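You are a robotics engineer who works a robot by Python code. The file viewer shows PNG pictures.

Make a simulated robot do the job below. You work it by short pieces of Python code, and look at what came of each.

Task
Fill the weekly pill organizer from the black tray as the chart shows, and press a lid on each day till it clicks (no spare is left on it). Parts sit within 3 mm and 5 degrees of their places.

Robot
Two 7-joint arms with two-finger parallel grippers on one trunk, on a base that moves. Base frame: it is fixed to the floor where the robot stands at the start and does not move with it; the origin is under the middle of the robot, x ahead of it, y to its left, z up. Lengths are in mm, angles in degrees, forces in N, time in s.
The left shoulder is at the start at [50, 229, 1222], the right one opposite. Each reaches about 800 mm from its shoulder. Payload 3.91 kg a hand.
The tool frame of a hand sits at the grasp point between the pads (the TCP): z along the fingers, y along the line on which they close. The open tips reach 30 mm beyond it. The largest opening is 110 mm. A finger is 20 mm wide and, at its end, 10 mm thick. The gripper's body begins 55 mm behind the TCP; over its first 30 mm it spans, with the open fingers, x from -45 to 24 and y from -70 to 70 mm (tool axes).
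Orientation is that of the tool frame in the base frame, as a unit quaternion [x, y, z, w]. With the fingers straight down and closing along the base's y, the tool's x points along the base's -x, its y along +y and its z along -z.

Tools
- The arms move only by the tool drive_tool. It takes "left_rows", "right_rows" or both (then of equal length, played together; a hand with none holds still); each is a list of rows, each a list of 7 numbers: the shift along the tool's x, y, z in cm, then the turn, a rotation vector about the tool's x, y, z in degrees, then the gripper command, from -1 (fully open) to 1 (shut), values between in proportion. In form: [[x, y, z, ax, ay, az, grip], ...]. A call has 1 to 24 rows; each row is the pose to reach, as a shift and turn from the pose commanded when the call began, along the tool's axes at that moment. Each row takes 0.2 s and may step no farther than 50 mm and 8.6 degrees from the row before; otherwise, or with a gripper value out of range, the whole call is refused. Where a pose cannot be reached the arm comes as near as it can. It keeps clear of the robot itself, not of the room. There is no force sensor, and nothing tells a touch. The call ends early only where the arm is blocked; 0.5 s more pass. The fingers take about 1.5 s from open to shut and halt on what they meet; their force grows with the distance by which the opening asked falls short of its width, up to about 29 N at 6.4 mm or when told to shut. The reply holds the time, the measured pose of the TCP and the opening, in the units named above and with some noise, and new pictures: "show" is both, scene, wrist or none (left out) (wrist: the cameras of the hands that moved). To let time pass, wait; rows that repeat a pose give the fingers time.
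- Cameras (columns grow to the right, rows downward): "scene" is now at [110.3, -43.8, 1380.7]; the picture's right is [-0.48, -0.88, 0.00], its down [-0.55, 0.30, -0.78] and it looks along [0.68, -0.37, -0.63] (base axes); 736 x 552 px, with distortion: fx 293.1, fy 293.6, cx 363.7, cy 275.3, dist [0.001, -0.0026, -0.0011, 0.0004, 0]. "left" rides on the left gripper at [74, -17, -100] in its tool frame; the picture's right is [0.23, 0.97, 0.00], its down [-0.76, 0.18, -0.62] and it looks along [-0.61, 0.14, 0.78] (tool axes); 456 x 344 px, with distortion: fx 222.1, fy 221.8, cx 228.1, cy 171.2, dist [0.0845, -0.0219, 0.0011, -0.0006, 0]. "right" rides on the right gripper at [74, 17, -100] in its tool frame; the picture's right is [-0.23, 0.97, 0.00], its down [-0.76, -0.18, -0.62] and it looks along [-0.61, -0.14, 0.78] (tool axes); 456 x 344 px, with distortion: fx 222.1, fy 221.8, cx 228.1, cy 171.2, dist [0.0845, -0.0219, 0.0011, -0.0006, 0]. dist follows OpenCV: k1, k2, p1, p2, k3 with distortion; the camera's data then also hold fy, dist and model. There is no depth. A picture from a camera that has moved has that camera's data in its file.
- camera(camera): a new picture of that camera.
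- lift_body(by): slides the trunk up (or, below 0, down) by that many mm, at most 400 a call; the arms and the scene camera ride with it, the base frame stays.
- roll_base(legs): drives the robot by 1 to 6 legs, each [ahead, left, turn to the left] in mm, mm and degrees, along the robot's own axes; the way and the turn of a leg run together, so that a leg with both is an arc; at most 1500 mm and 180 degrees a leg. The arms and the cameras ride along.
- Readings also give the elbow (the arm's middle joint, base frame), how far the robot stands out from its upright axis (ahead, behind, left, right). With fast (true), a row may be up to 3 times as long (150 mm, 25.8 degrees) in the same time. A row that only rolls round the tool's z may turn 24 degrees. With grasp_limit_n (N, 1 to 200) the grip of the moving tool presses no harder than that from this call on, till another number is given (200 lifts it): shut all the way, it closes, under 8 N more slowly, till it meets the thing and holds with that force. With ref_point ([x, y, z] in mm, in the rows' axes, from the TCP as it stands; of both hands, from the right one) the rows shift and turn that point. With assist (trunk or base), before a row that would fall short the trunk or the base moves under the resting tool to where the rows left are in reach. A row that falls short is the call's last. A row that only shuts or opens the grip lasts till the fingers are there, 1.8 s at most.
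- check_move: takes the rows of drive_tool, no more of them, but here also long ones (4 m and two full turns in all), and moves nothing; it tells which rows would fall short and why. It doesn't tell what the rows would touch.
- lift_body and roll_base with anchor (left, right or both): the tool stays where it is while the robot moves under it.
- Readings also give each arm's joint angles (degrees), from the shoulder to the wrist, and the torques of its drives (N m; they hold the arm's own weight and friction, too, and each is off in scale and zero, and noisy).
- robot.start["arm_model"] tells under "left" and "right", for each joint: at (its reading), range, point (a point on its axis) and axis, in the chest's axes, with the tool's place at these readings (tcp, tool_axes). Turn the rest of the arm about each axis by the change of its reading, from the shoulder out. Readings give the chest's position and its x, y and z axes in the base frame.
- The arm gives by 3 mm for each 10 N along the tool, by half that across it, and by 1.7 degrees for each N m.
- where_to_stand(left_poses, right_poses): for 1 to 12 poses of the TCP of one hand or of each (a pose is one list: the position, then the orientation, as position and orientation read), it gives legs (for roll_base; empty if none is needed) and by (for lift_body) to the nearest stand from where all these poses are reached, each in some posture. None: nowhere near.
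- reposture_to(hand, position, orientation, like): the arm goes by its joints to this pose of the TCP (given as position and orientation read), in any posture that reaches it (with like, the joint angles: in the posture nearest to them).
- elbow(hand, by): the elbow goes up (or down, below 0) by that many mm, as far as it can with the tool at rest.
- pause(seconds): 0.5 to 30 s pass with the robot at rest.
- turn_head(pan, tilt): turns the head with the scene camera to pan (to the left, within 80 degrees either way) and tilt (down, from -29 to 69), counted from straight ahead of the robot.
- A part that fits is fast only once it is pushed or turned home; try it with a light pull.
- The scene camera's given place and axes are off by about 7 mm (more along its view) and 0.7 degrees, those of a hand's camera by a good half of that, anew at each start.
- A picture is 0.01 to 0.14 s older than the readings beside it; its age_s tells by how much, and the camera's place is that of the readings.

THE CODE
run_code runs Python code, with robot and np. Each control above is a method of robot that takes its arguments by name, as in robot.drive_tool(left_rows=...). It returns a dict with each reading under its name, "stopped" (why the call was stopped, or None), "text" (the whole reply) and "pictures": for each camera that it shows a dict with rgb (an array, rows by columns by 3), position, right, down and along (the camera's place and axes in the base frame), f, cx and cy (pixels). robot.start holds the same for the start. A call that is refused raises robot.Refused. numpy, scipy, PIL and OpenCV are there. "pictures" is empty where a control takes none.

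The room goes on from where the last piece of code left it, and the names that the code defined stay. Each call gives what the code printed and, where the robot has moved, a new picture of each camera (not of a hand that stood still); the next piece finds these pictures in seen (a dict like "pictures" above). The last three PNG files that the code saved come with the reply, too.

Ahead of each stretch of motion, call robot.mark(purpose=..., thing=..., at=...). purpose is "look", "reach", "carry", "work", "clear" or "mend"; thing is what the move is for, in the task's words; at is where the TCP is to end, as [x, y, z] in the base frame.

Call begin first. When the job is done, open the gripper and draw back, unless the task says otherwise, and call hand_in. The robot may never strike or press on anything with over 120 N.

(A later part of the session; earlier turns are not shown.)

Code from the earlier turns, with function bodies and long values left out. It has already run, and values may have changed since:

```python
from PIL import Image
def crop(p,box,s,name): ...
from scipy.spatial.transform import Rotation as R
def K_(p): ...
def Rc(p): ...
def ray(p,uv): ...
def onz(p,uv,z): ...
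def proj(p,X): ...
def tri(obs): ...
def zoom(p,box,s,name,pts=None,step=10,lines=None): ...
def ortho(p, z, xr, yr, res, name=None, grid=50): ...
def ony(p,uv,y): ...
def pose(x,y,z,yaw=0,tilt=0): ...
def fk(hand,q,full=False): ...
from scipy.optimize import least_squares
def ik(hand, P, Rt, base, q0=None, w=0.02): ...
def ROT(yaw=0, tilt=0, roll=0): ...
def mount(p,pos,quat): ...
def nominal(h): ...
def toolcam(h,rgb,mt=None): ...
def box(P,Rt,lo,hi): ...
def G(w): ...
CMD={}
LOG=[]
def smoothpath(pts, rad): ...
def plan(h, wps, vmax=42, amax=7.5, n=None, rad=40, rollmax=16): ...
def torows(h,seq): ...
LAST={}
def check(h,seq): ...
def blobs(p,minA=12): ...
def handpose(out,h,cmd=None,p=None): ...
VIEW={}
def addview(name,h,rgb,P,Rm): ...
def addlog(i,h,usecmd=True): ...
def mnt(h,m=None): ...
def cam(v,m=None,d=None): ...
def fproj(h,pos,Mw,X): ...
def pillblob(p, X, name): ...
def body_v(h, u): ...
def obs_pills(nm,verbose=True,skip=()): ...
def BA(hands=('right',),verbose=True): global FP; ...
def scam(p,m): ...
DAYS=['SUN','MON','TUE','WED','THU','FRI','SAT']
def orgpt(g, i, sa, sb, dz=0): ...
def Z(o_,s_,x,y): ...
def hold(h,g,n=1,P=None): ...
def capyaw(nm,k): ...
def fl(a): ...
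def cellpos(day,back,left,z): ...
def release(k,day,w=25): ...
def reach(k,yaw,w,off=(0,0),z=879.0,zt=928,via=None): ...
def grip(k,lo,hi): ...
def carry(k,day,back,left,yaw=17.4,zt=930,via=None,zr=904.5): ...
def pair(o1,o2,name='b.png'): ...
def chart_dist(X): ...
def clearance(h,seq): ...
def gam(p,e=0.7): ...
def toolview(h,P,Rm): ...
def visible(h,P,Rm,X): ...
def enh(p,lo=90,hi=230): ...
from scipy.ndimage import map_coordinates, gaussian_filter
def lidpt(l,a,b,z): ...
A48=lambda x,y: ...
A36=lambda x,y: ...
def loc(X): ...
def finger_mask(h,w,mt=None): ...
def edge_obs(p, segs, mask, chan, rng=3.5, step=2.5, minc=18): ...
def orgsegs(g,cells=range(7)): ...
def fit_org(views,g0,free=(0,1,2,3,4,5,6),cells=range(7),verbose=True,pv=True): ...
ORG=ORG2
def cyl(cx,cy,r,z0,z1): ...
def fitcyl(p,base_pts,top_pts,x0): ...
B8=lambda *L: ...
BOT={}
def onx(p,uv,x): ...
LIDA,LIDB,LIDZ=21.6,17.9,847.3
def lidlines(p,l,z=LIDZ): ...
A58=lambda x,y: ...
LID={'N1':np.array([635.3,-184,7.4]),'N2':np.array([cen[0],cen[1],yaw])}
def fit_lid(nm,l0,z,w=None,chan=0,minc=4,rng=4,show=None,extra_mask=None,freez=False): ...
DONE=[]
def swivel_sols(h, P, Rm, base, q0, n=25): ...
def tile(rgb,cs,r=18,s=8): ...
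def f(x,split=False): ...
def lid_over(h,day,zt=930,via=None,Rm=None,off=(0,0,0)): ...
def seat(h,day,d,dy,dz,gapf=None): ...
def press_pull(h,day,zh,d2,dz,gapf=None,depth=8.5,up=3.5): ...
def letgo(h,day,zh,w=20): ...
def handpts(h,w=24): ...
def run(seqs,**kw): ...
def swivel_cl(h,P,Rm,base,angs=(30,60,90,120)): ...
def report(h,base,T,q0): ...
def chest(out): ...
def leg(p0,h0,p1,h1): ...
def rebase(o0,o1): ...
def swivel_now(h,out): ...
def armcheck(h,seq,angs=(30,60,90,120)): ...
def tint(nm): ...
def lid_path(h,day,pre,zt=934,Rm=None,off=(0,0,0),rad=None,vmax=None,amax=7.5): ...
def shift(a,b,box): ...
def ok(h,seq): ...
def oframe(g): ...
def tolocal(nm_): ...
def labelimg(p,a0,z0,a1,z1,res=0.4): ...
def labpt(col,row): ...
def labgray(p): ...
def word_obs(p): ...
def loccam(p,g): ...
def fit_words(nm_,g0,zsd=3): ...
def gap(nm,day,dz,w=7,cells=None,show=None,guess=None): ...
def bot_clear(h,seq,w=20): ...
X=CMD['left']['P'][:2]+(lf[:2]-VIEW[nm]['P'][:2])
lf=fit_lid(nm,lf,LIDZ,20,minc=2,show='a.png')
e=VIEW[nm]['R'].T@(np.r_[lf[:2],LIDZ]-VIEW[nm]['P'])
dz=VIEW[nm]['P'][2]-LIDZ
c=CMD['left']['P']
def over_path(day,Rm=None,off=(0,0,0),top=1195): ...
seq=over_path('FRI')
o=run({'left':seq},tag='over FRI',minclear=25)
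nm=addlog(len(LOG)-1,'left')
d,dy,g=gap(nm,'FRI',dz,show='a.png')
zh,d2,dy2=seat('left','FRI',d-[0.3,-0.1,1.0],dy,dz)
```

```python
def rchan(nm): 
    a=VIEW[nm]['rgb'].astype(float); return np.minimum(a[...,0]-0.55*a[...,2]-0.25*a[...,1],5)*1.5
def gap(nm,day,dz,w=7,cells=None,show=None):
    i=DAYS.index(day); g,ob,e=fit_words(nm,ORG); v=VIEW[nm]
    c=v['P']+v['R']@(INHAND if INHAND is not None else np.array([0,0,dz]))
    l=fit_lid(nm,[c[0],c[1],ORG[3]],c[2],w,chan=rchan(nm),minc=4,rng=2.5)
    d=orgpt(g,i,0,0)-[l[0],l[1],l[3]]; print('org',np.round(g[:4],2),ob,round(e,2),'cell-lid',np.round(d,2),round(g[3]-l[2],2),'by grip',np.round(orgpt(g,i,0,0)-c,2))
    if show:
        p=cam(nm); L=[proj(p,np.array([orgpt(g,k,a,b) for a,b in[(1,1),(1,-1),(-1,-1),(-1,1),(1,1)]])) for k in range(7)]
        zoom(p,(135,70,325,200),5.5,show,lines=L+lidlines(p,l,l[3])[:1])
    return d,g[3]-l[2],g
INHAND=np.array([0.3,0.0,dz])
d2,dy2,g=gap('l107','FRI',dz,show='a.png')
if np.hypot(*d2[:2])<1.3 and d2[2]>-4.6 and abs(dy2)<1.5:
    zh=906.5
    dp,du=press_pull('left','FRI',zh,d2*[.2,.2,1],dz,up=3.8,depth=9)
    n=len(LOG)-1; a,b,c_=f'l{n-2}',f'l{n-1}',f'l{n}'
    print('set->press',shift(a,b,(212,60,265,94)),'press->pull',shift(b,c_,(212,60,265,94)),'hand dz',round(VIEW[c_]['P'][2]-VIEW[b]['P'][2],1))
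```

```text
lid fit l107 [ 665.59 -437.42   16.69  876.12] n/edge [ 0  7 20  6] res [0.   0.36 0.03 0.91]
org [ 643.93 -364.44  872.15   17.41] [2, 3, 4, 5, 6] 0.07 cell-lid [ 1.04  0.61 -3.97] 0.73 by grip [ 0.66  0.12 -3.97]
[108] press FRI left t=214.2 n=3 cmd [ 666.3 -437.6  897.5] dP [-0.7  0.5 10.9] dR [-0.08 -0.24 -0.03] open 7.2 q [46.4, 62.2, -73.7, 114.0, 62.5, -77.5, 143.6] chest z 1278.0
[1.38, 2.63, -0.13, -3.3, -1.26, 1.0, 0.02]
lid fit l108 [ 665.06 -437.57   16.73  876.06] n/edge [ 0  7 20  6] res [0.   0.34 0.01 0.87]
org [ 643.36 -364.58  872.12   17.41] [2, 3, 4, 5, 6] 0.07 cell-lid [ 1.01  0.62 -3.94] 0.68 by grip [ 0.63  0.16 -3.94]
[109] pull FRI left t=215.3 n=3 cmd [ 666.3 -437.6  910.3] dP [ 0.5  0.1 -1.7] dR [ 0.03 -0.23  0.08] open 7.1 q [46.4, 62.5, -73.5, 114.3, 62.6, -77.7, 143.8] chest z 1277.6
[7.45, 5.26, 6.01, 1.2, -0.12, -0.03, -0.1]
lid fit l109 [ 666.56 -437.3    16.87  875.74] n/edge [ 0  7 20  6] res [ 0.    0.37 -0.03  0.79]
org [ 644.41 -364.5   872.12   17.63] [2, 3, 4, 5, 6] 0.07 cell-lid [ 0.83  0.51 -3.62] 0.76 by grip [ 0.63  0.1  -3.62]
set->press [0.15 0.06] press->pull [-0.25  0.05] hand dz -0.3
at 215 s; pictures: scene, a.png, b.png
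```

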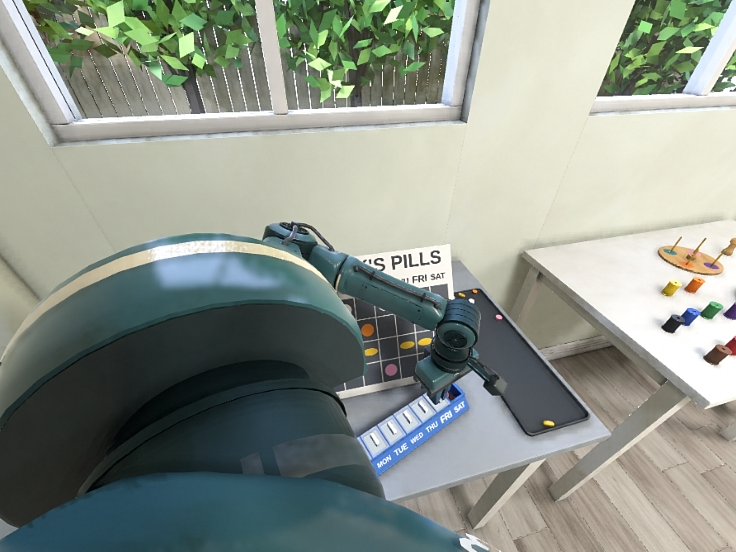

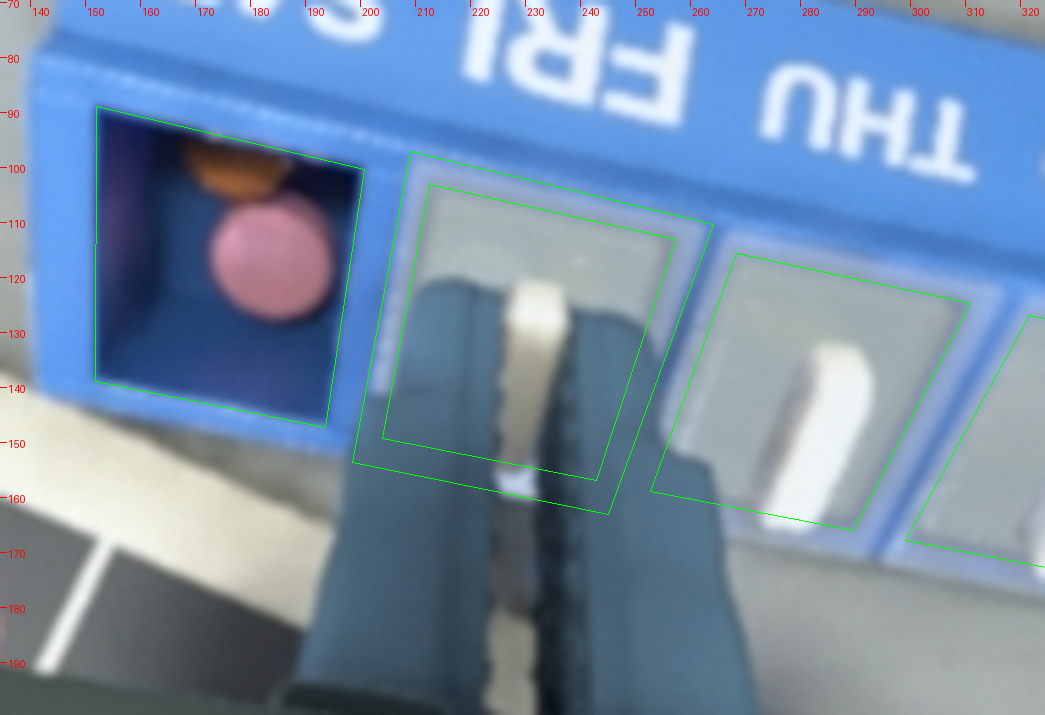

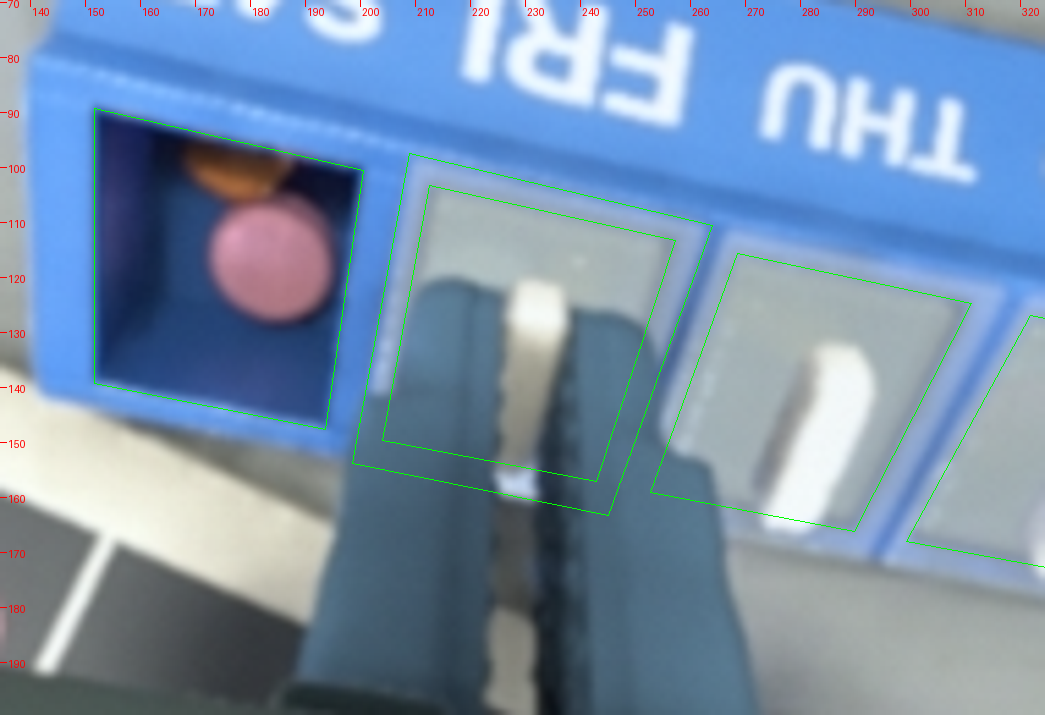

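```python
c=CMD['left']['P']
robot.mark(purpose="work",thing="light pull on the FRI lid",at=fl([c[0],c[1],911]))
o=run({'left':plan('left',[((c[0],c[1],913.3),None,None)],n=2)},tag='pull FRI',show='wrist'); nm=addlog(len(LOG)-1,'left',usecmd=False); print(o['left_joint torques'],LOG[106]['out']['left_joint torques'])
d3,_,g=gap(nm,'FRI',dz,show='a.png')
print('press->pull',shift('l108',nm,(212,60,265,94)),'SAT cell',shift('l108',nm,(140,80,200,150)),'far',shift('l108',nm,(360,90,440,130)),'hand dz',round(VIEW[nm]['P'][2]-VIEW['l108']['P'][2],1))
```

```text
[110] pull FRI left t=216.2 n=2 cmd [ 666.3 -437.6  913.3] dP [ 0.6 -0.6 -1.9] dR [-0.08 -0.24  0.08] open 7.1 q [46.6, 62.6, -73.3, 114.6, 62.7, -77.9, 143.8] chest z 1277.8
[8.59, 4.75, 6.07, 2.71, 0.11, 0.0, -0.08] [7.36, 4.58, 5.82, 2.36, -0.05, 0.11, 0.03]
lid fit l110 [ 667.11 -438.49   17.43  878.57] n/edge [ 0  7 20  6] res [ 0.    0.41 -0.    0.81]
org [ 645.35 -365.92  873.74   17.67] [2, 3, 4, 5, 6] 0.36 cell-lid [ 1.27  0.29 -4.84] 0.24 by grip [ 1.01 -0.07 -4.84]
press->pull [-0.53 -0.06] SAT cell [-0.52  0.21] far [-1.67 -0.89] hand dz 2.5
at 216 s; pictures: scene, a.png
```

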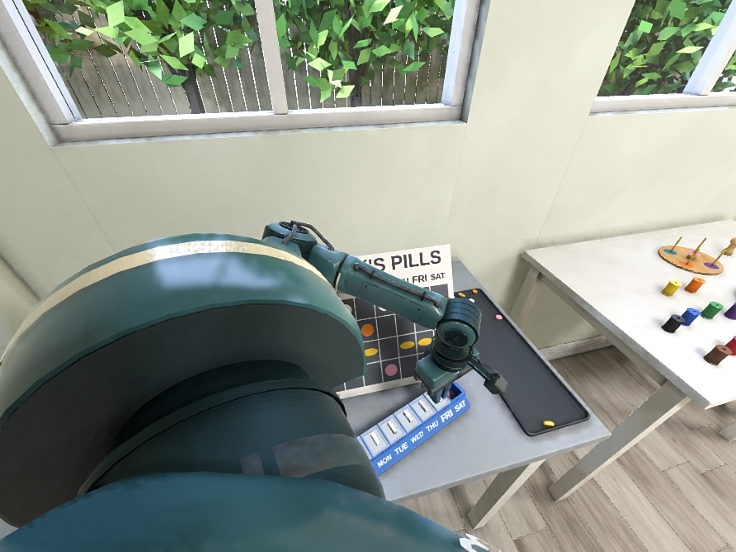

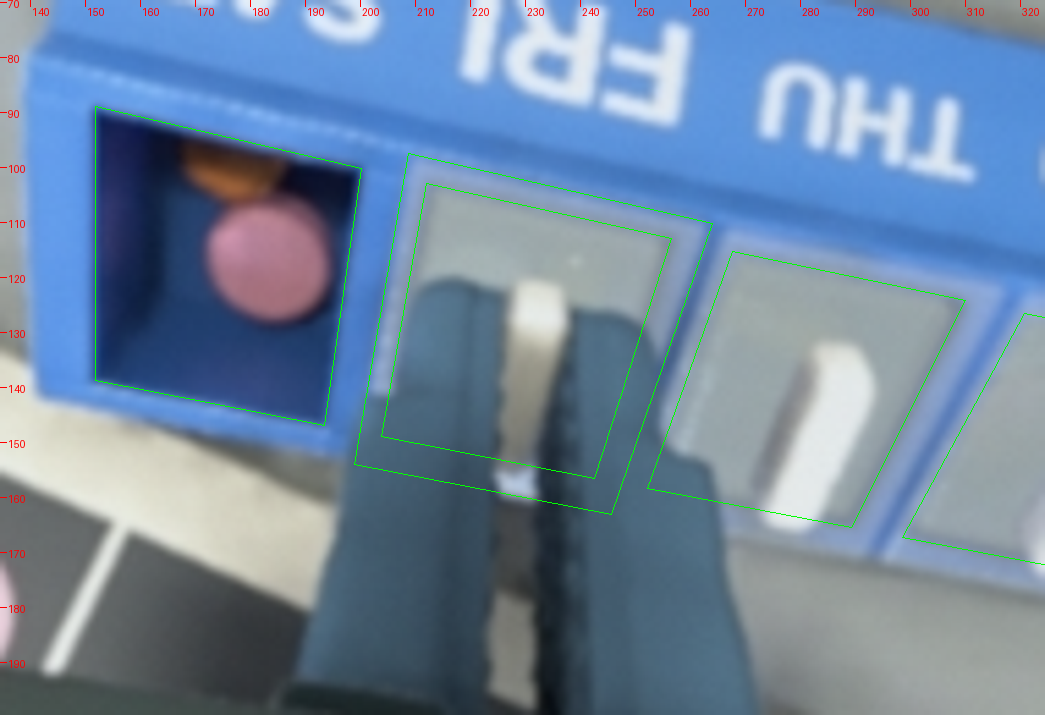

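```python
DONE.append('FRI')
nm=letgo('left','FRI',909.0)
l=LID['M']; c=CMD['left']['P']; RM=ROT(l[2],12); u=np.array([np.cos(np.radians(l[2])),np.sin(np.radians(l[2]))])
GM=np.r_[l[:2]-u*5.8,880.2]
robot.mark(purpose="reach",thing="last lid, between the pill bottles",at=fl(GM))
seq=plan('left',[((c[0],c[1],950),None,None),((700,-405,1030),ROT(14,2),None),((800,-300,1190),ROT(8,6),None),((1050,-237,1190),ROT(3,12),None),((*(GM[:2]-u*8),945),RM,20)],rad=[20,50,90,90],vmax=[28,44,46,46,40])
print(len(seq),ok('left',seq));armcheck('left',seq,(45,60,75,90,110)); assert bot_clear('left',seq)>15
o=run({'left':seq},tag='near M',minclear=25); nm=addlog(len(LOG)-1,'left'); swivel_now('left',o)
lf=fit_lid(nm,l,LIDZ,20,minc=2,show='a.png')
p=cam(nm); zoom(p,(0,0,456,240),2.6,'b.png',lines=[proj(p,c) for k in('purple','blue','green') for c in cyl(*BOT[k][:3],843,BOT[k][3])])
```

```text
[111] release FRI left t=217.1 n=3 cmd [ 666.3 -437.6  909.5] dP [ 0.4 -0.6 -2.7] dR [ 0.03 -0.23  0.08] open 20.1 q [46.3, 62.5, -73.4, 114.2, 62.6, -77.6, 143.6] chest z 1277.8
21 every row is in reach
max d 554 min arm clearance by swivel {45: np.int64(127), 60: np.int64(115), 75: np.int64(99), 90: np.int64(78), 110: np.int64(49)} hand 56
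bottles {'red': 100, 'green': 52, 'blue': 64, 'purple': 67} max x 1134
[112] near M left t=221.8 n=21 cmd [1101.1 -235.6  945. ] dP [ 0.7  1.6 -0.5] dR [-0.2  -0.29  0.1 ] open 20.1 q [50.6, 89.3, -84.4, 57.9, 99.5, -52.5, 45.5] chest z 1280.5
swivel 60 d 554 arm axis to chart 115 elbow [ 840.4  -86.  1266.1]
lid fit l112 [1117.52 -235.76    1.77  847.3 ] n/edge [20 25 20 25] res [-0.27  0.24 -0.17  0.26]
at 222 s; pictures: scene, left, a.png, b.png
```

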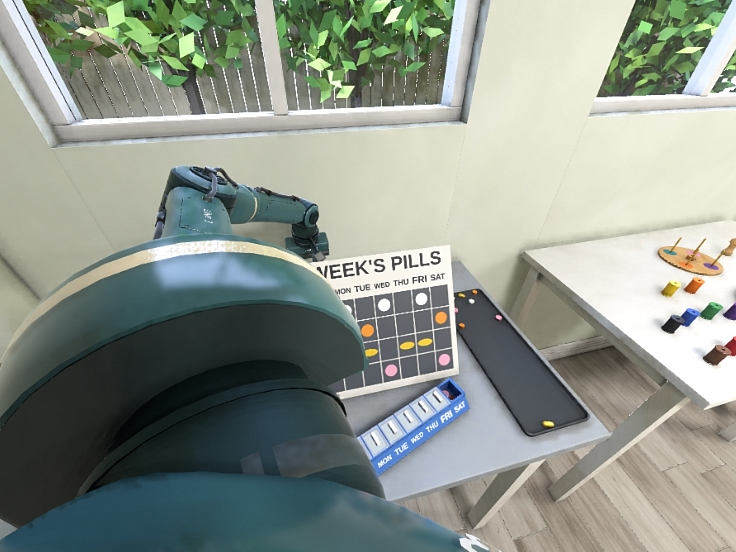

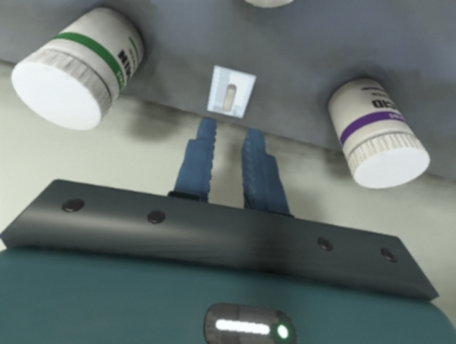

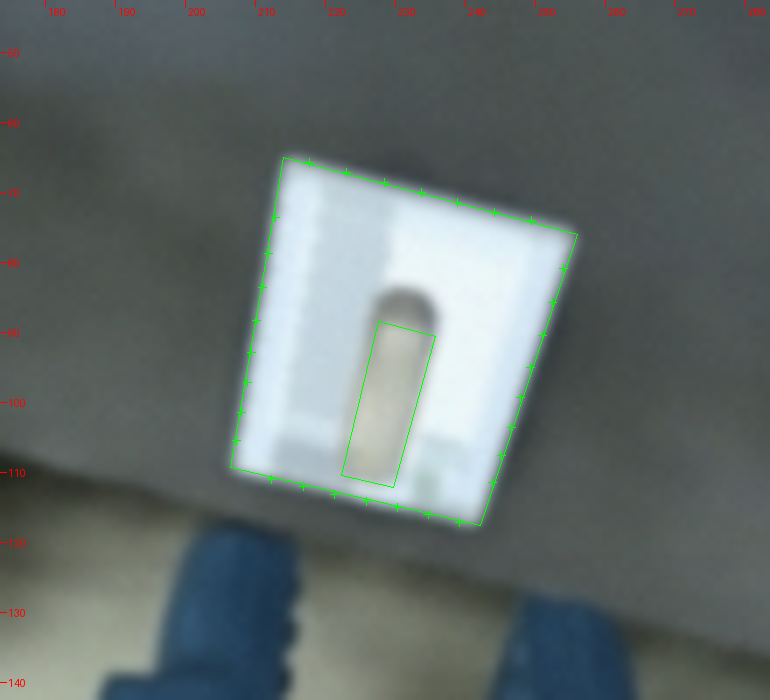

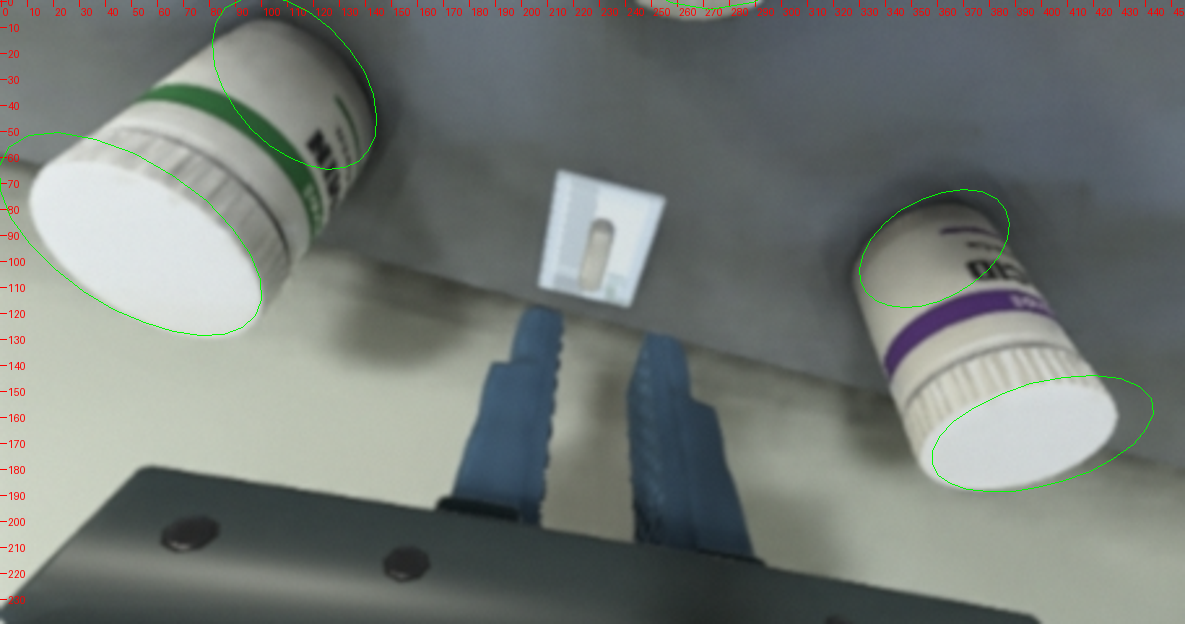

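```python
X=CMD['left']['P'][:2]+(lf[:2]-VIEW[nm]['P'][:2])-u*5.8; print(X,VIEW[nm]['P'])
RM=ROT(lf[2],12)
seq=plan('left',[((*(X-u*1.5),903),RM,None),((*X,879.8),None,None)],rad=10,vmax=[22,12]); armcheck('left',seq,(30,45,60,75)); assert bot_clear('left',seq)>8
o=run({'left':seq},tag='at M',show='wrist'); nm=addlog(len(LOG)-1,'left'); swivel_now('left',o)
lf=fit_lid(nm,lf,LIDZ,20,minc=2,show='a.png'); e=VIEW[nm]['R'].T@(np.r_[lf[:2],LIDZ]-VIEW[nm]['P']); print('lid in tool',e,o['left_joint torques'],LOG[-2]['out']['left_joint torques'])
lz=fit_lid(nm,lf,LIDZ,20,minc=2,freez=True); print(VIEW[nm]['R'].T@(lz[[0,1,3]]-VIEW[nm]['P']))
for k,l0 in(('l67',LID['N2']),('l75',[790,-52,-40]),('l104',[1022.8,-137.8,-69.4])):
    lz=fit_lid(k,l0,LIDZ,20,minc=2,freez=True); print(VIEW[k]['R'].T@(lz[[0,1,3]]-VIEW[k]['P']))
```

```text
[1111.11949921 -237.11866074] [1101.67667817 -234.44406226  944.04981708]
max d 584 min arm clearance by swivel {30: np.int64(85), 45: np.int64(78), 60: np.int64(67), 75: np.int64(53)} hand 114
bottles {'red': 59, 'green': 14, 'blue': 23, 'purple': 32} max x 1144
[113] at M left t=223.3 n=6 cmd [1111.1 -237.1  879.8] dP [-0.3 -0.7  1.1] dR [-0.2  -0.18  0.17] open 20.1 q [43.9, 78.2, -85.6, 42.0, 108.7, -46.8, 37.0] chest z 1280.5
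swivel 55 d 584 arm axis to chart 71 elbow [ 838.6 -126.2 1219.1]
lid fit l113 [1117.44 -235.96    1.52  847.3 ] n/edge [10  5 20  5] res [-0.98  0.15 -0.1   0.17]
lid in tool [ 1.03490906  0.93070627 33.62181382] [4.3, 10.44, 3.43, -2.76, -0.09, 0.2, 0.02] [3.83, 9.58, 4.64, -2.49, -0.27, 0.18, 0.07]
lid fit l113 [1115.93 -236.46    1.59  849.58] n/edge [10  4 20  5] res [-0.23  0.95 -0.05  0.46]
[ 2.05287013  0.47410046 31.06862215]
lid fit l67 [ 651.96 -106.93   30.84  848.49] n/edge [10  4 20  5] res [-0.12  0.44 -0.04  0.32]
[ 0.15479517  1.12437837 30.82967516]
lid fit l75 [789.74 -51.97 -40.05 848.34] n/edge [11  3 20  4] res [-0.03  0.1  -0.02  0.09]
[-0.43304768  0.31600034 30.86340653]
lid fit l104 [1022.28 -137.15  -69.28  849.21] n/edge [10  4 20  5] res [-0.15  0.58 -0.04  0.33]
[ 8.36549943e-01 -2.86574241e-02  3.05730917e+01]
at 223 s; pictures: scene, left, a.png
```

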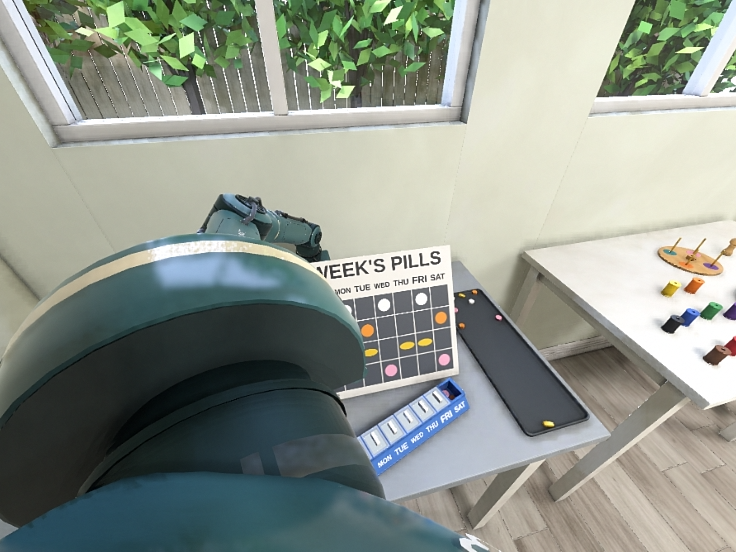

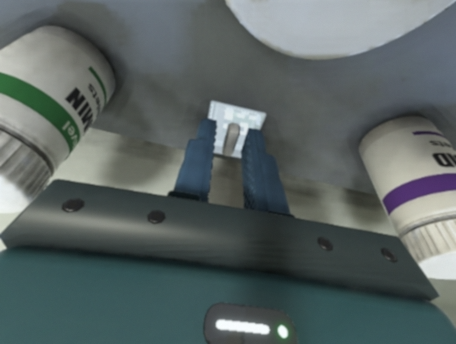

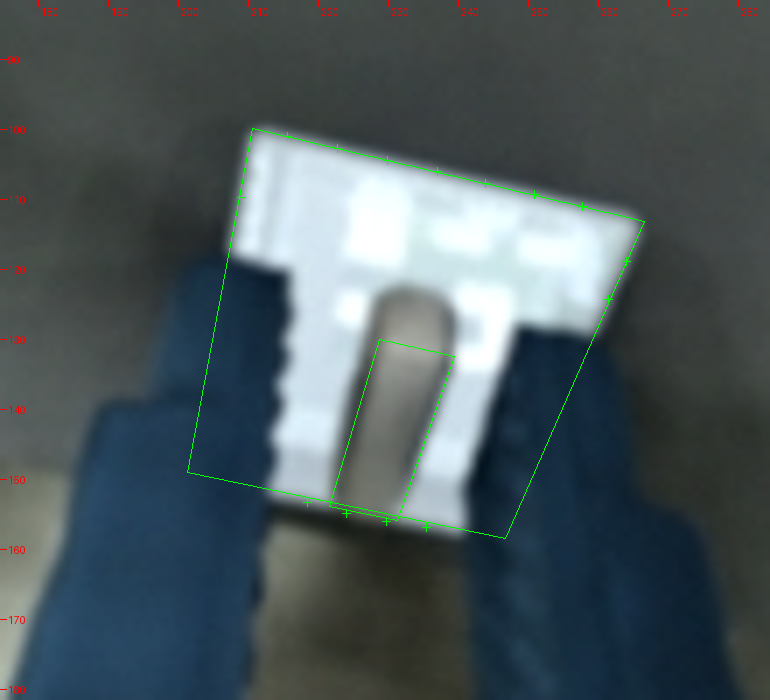

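```python
o=run({'left':hold('left',1.0)},tag='grip M',grasp_limit_n=25,show='wrist')
assert 3<o['left_opening']<11
nm=addlog(len(LOG)-1,'left'); lg=fit_lid(nm,lf,LIDZ,7,minc=2,show='b.png'); INHAND=VIEW[nm]['R'].T@(np.r_[lg[:2],LIDZ]-VIEW[nm]['P']); print(INHAND)
ORG[:2]=[644.3,-364.8];ORG[3]=17.6
c=CMD['left']['P']; RS=ROT(ORG[3],12); off=-(RS@INHAND)+[0,0,885.5-916]; print(off)
seq=lid_path('left','SAT',[((c[0]-5,c[1],985),None,None),((1020,-245,1195),ROT(4,12),None),((810,-320,1195),ROT(10,12),None),((700,-445,1015),ROT(16,12),None)],rad=[40,90,90,50,10],vmax=[28,46,46,46,40,15],Rm=RS,off=off)
print(len(seq),ok('left',seq));armcheck('left',seq,(45,60,75,90)); assert bot_clear('left',seq)>8
o=run({'left':seq},tag='over SAT',minclear=25); nm=addlog(len(LOG)-1,'left'); swivel_now('left',o)
d,dy,g=gap(nm,'SAT',None,show='a.png')
```

```text
[114] grip M left t=224.4 n=1 cmd [1111.1 -237.1  879.8] dP [-0.4 -0.7  1.1] dR [-0.09 -0.29  0.18] open 7.0 q [43.8, 78.3, -85.6, 42.3, 108.6, -46.6, 37.3] chest z 1280.5
lid fit l114 [1117.48 -236.62    2.16  847.3 ] n/edge [ 0  5 20  6] res [0.   0.35 0.01 0.3 ]
[ 1.14650296 -0.06427446 33.30445372]
[-5.55073926 -1.69336736  2.31504286]
24 every row is in reach
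max d 582 min arm clearance by swivel {45: np.int64(83), 60: np.int64(72), 75: np.int64(58), 90: np.int64(41)} hand 50
bottles {'red': 60, 'green': 15, 'blue': 25, 'purple': 32} max x 1144
[115] over SAT left t=229.5 n=24 cmd [ 673.2 -474.9  918.3] dP [ 1.  -0.8 -1.5] dR [-0.05 -0.32 -0.15] open 7.0 q [49.6, 51.9, -72.7, 107.1, 55.3, -92.4, 145.5] chest z 1280.4
swivel 100 d 396 arm axis to chart 94 elbow [ 802.5 -241.5 1150.8]
lid fit l115 [ 679.5  -473.34   17.52  884.41] n/edge [0 7 0 0] res [ 0. -0.  0.  0.]
org [ 645.12 -366.16  872.77   17.57] [3, 4, 5, 6] 0.09 cell-lid [ -0.02  -1.29 -11.64] 0.05 by grip [ -0.05  -1.12 -11.64]
at 230 s; pictures: scene, left, b.png, a.png
```

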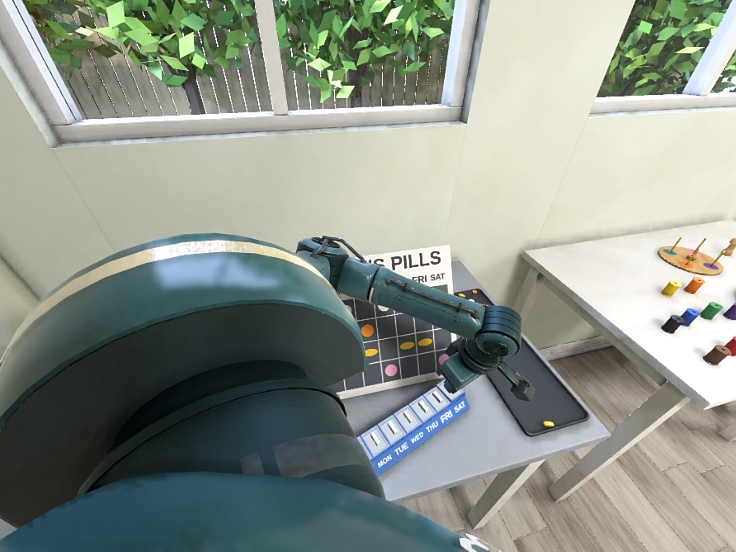

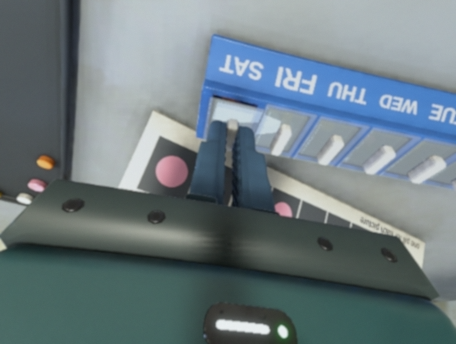

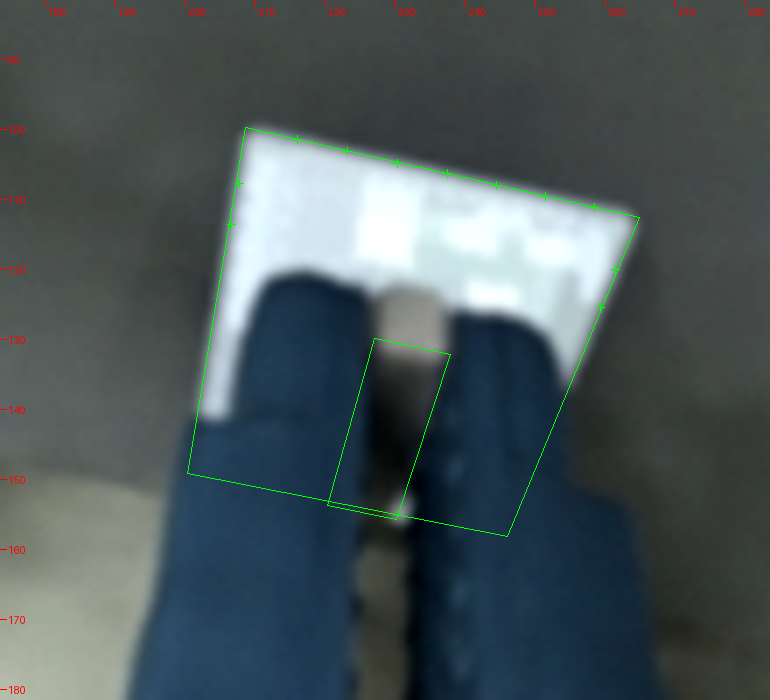

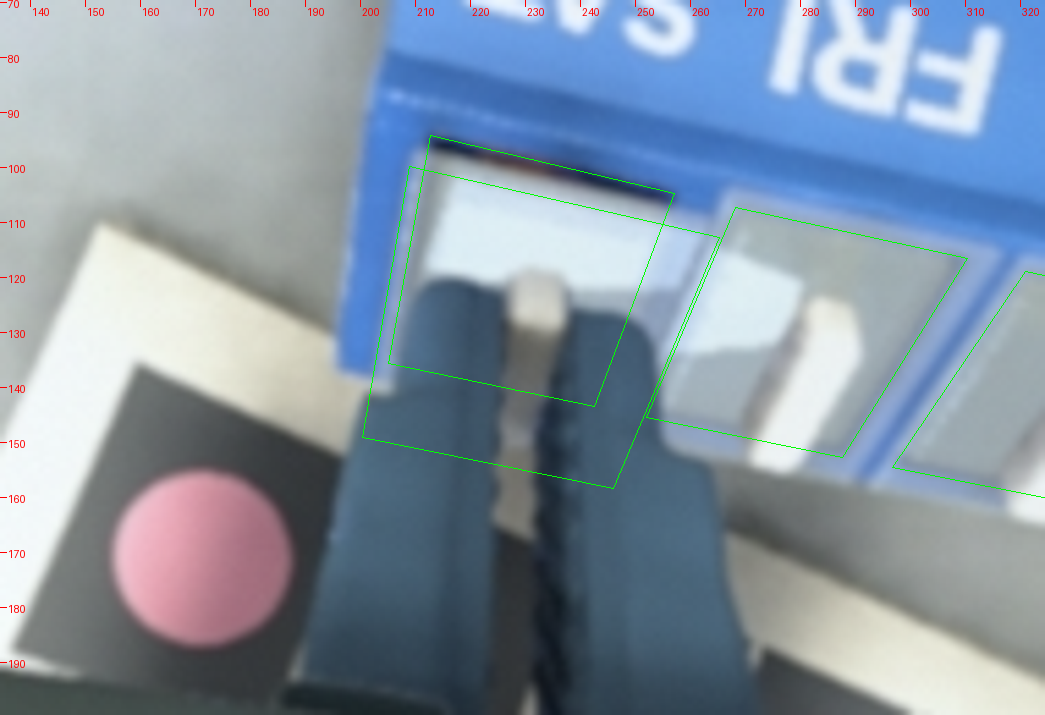

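```python
fr=[robot.camera(camera='left')['pictures']['left']['rgb'].astype(float) for i in range(4)]
avg=np.mean(fr,0).astype(np.uint8)
A=np.array(zoom(VIEW['l114']['rgb'],(195,88,275,168),9,'a.png'));B=np.array(zoom(enh({'rgb':avg},60,250),(195,88,275,168),9,'a.png'))
Image.fromarray(np.hstack([A,B])).save('a.png')
A=np.array(zoom(VIEW['l105']['rgb'],(195,88,275,168),9,'b.png'));B=np.array(zoom(VIEW['l106']['rgb'],(195,88,275,168),9,'b.png'))
Image.fromarray(np.hstack([A,B])).save('b.png')
```

```text
at 230 s; pictures: a.png, b.png
```

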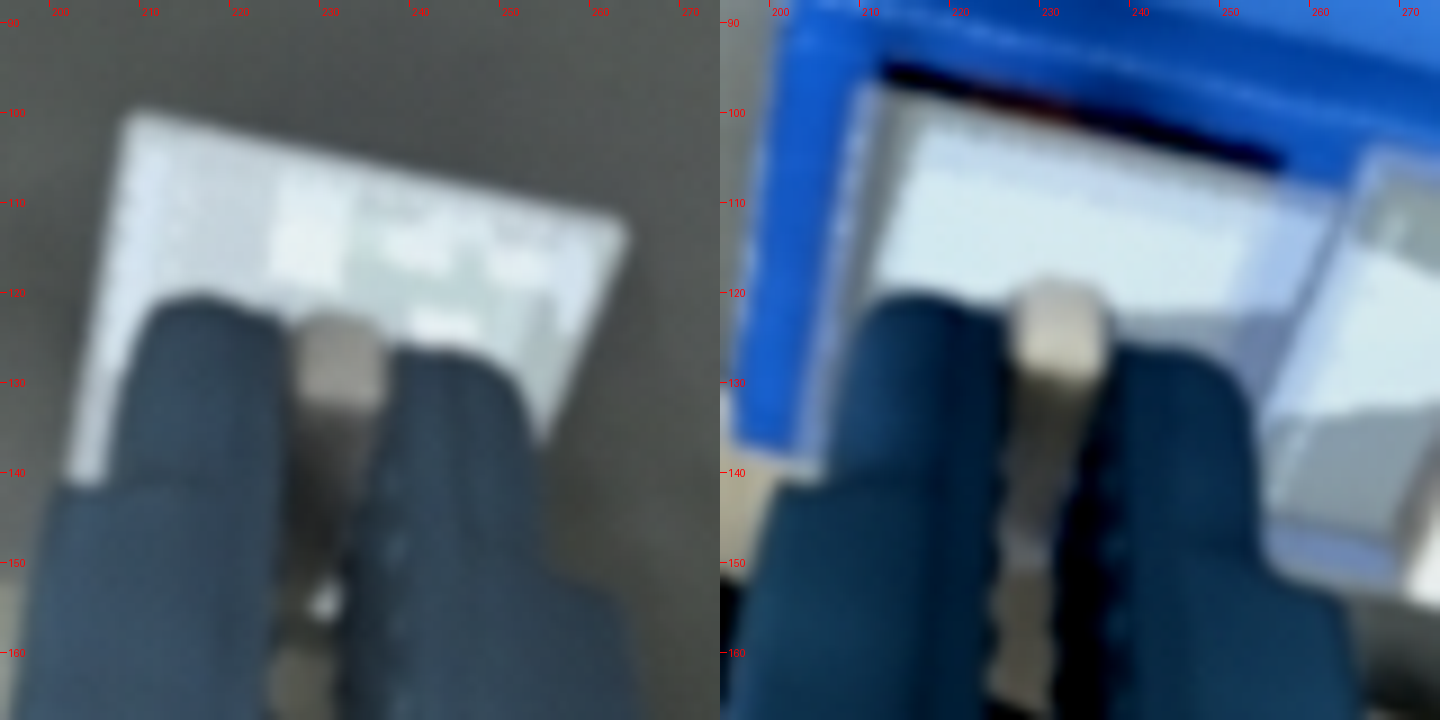

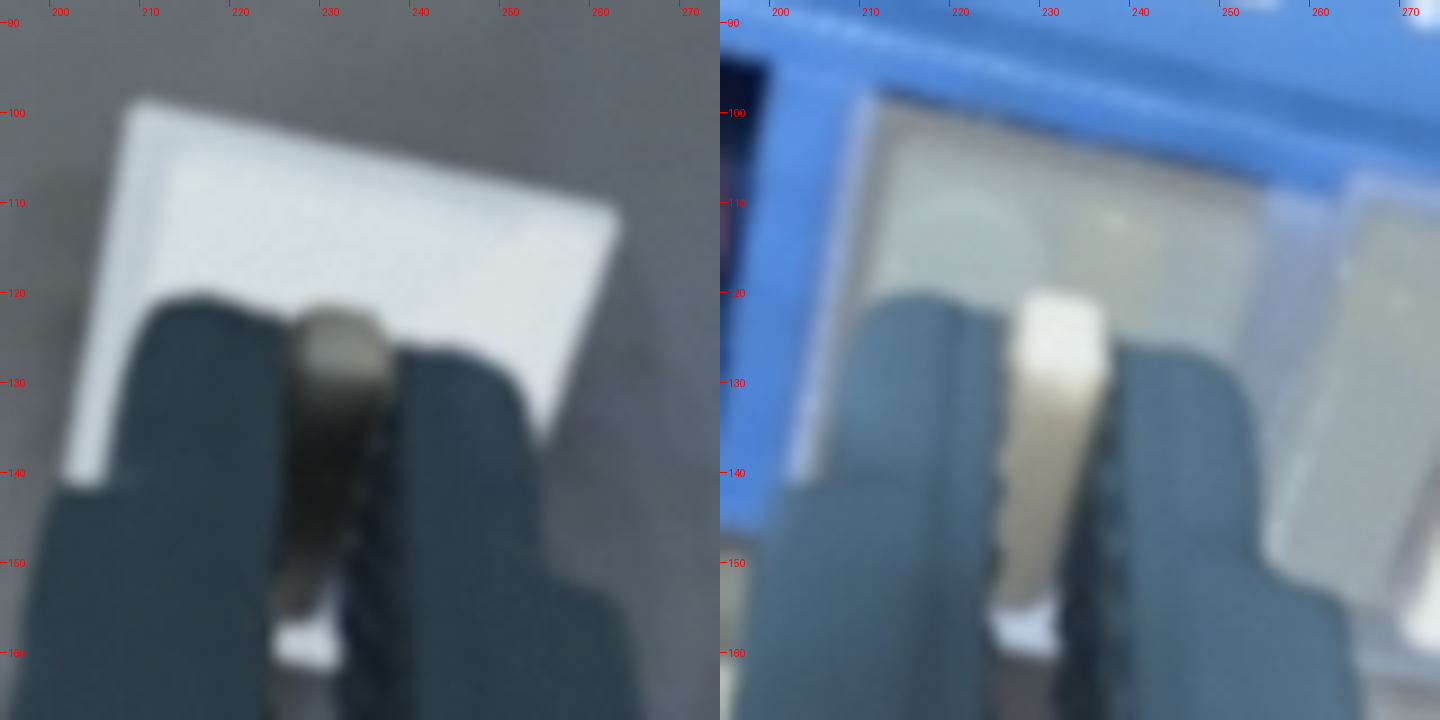

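```python
tcL=toolcam('left',avg,mnt('left'))
R0=RS.T@R.from_euler('z',ORG[3],degrees=True).as_matrix()   # lid axes in tool frame when level
def lp(x,pts):
    Rm=R.from_euler('y',x[3],degrees=True).as_matrix()@R0; return proj(tcL,np.array(pts,float)@Rm.T+INHAND+x[:3])
pts=[(-LIDA,-LIDB,0),(-LIDA,LIDB,0),(-11,0,1),(-11,0,10),(LIDA,0,1)]
print(np.round(lp(np.zeros(4),pts),1))
def prof(img,u0,du,v0,v1,ch):
    vs=np.arange(v0,v1,0.25); return vs,np.mean([map_coordinates(ch(img.astype(float)),[vs+0.23*k,u0+k+du*(vs-v0)],order=1) for k in(-1,0,1)],0)
for nm_,img in(('grip',VIEW['l114']['rgb']),('now',avg)):
    vs,pv=prof(img,235,-0.115,92,165,lambda a:a.mean(2)); g_=np.gradient(gaussian_filter(pv,1.5),0.25)
    pk=[(float(vs[i]),round(g_[i])) for i in range(1,len(vs)-1) if abs(g_[i])>4 and abs(g_[i])>=abs(g_[i-1]) and abs(g_[i])>abs(g_[i+1])]; print(nm_,pk)
b=np.array([(208.3,99.5),(263.7,112.7),(231.5,122.3),(230.8,132.7),(228,156.3)]); a=np.array([(209.7,96.3),(264.0,109.3),(232.2,118.7),(231.5,129.6),(228.7,150.8)])
for fix in(None,0):
    def f(x): return np.r_[((lp(x,pts)-lp(np.zeros(4),pts))-(a-b)).ravel()/0.4,(x[3]*100 if fix==0 else x[3]/20)]
    so=least_squares(f,np.zeros(4)); print(fix,np.round(so.x,2),round(so.cost,1),np.round(np.sqrt(np.diag(np.linalg.inv(so.jac.T@so.jac))),2))
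for k in('l111',): zoom(VIEW[k]['rgb'],(135,70,325,200),5.5,'a.png')
```

```text
[[208.8  99.6]
 [265.  112.6]
 [233.3 120.9]
 [232.6 129.9]
 [223.2 154.7]]
grip [(105.5, 48), (122.0, -28), (132.25, -25), (153.0, 8), (155.75, -9), (159.75, 12)]
now [(92.5, 7), (94.75, -10), (99.0, -15), (101.75, 42), (118.25, -15), (128.75, -32), (147.25, 8), (150.75, -8), (164.25, -6)]
None [1.11 0.32 4.48 3.41] 1.0 [0.53 0.17 1.06 0.74]
0 [-0.25  0.62  6.37  0.  ] 11.1 [0.45 0.17 1.   0.01]
at 230 s; pictures: a.png
```

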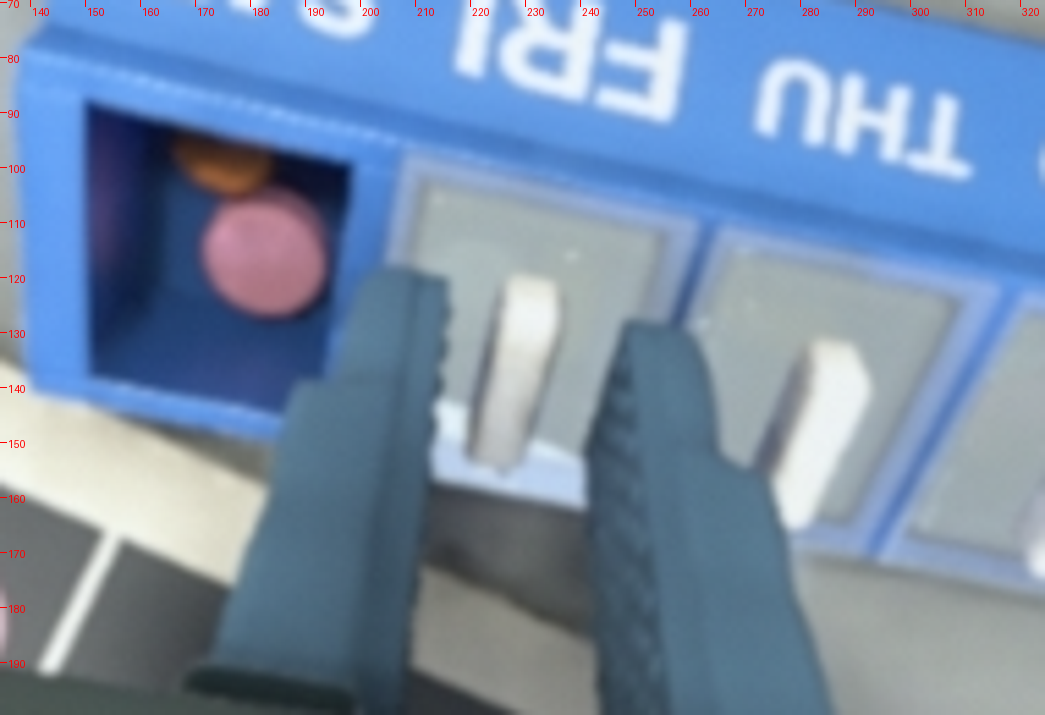

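```python
INH0=INHAND.copy(); INHAND=INH0+[1.1,0.3,4.5]
v=VIEW['l115']; lidc=v['P']+v['R']@INHAND; dd=orgpt(g,6,0,0)-lidc; print('cell-lid',np.round(dd,2))
Lc=CMD['left']['P']+CMD['left']['R']@INHAND   # commanded lid centre
Rn=ROT(ORG[3],14.8); uo=np.array([np.cos(np.radians(ORG[3])),np.sin(np.radians(ORG[3])),0])
T1=Lc+[dd[0],dd[1],0]-uo*0.3; T2=T1+[0,0,dd[2]+3.2-0.8]
seq=[(T1+[0,0,-0.5]-Rn@INHAND,Rn,1.0),(T1+[0,0,-1.5]-Rn@INHAND,Rn,1.0),((T1+T2)/2+[0,0,-0.8]-Rn@INHAND,Rn,1.0),(T2-Rn@INHAND,Rn,1.0)]
o=run({'left':seq},tag='set SAT',show='wrist'); nm=addlog(len(LOG)-1,'left',usecmd=False); print(o['left_joint torques'],LOG[115]['out']['left_joint torques'])
g,ob,e=fit_words(nm,ORG); v=VIEW[nm]; print(np.round(g[:4],2),'cell-lid by grip',np.round(orgpt(g,6,0,0)-(v['P']+v['R']@INHAND),2))
p=cam(nm); L=sum([lidlines(p,[*(orgpt(g,k,0,0)[:2]-uo[:2]*0.45),g[3]],g[2]+2.2) for k in(4,5,6)],[])
zoom(p,(185,75,325,175),8,'a.png',lines=L); zoom(p,(185,75,325,175),8,'b.png')
```

```text
cell-lid [ 0.16 -1.36 -7.01]
[116] set SAT left t=230.6 n=4 cmd [ 671.3 -477.   913.4] dP [ 0.2 -0.9 -0.4] dR [ 0.03 -0.08  0.15] open 7.0 q [49.9, 49.8, -73.8, 105.8, 53.5, -94.6, 146.8] chest z 1280.4
[8.03, 2.73, 4.82, 2.17, -0.14, 0.06, 0.02] [7.41, 3.0, 4.42, 1.2, 0.08, 0.0, 0.14]
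[ 645.51 -366.61  872.42   17.5 ] cell-lid by grip [ 0.61 -0.51 -3.08]
at 231 s; pictures: scene, left, a.png, b.png
```

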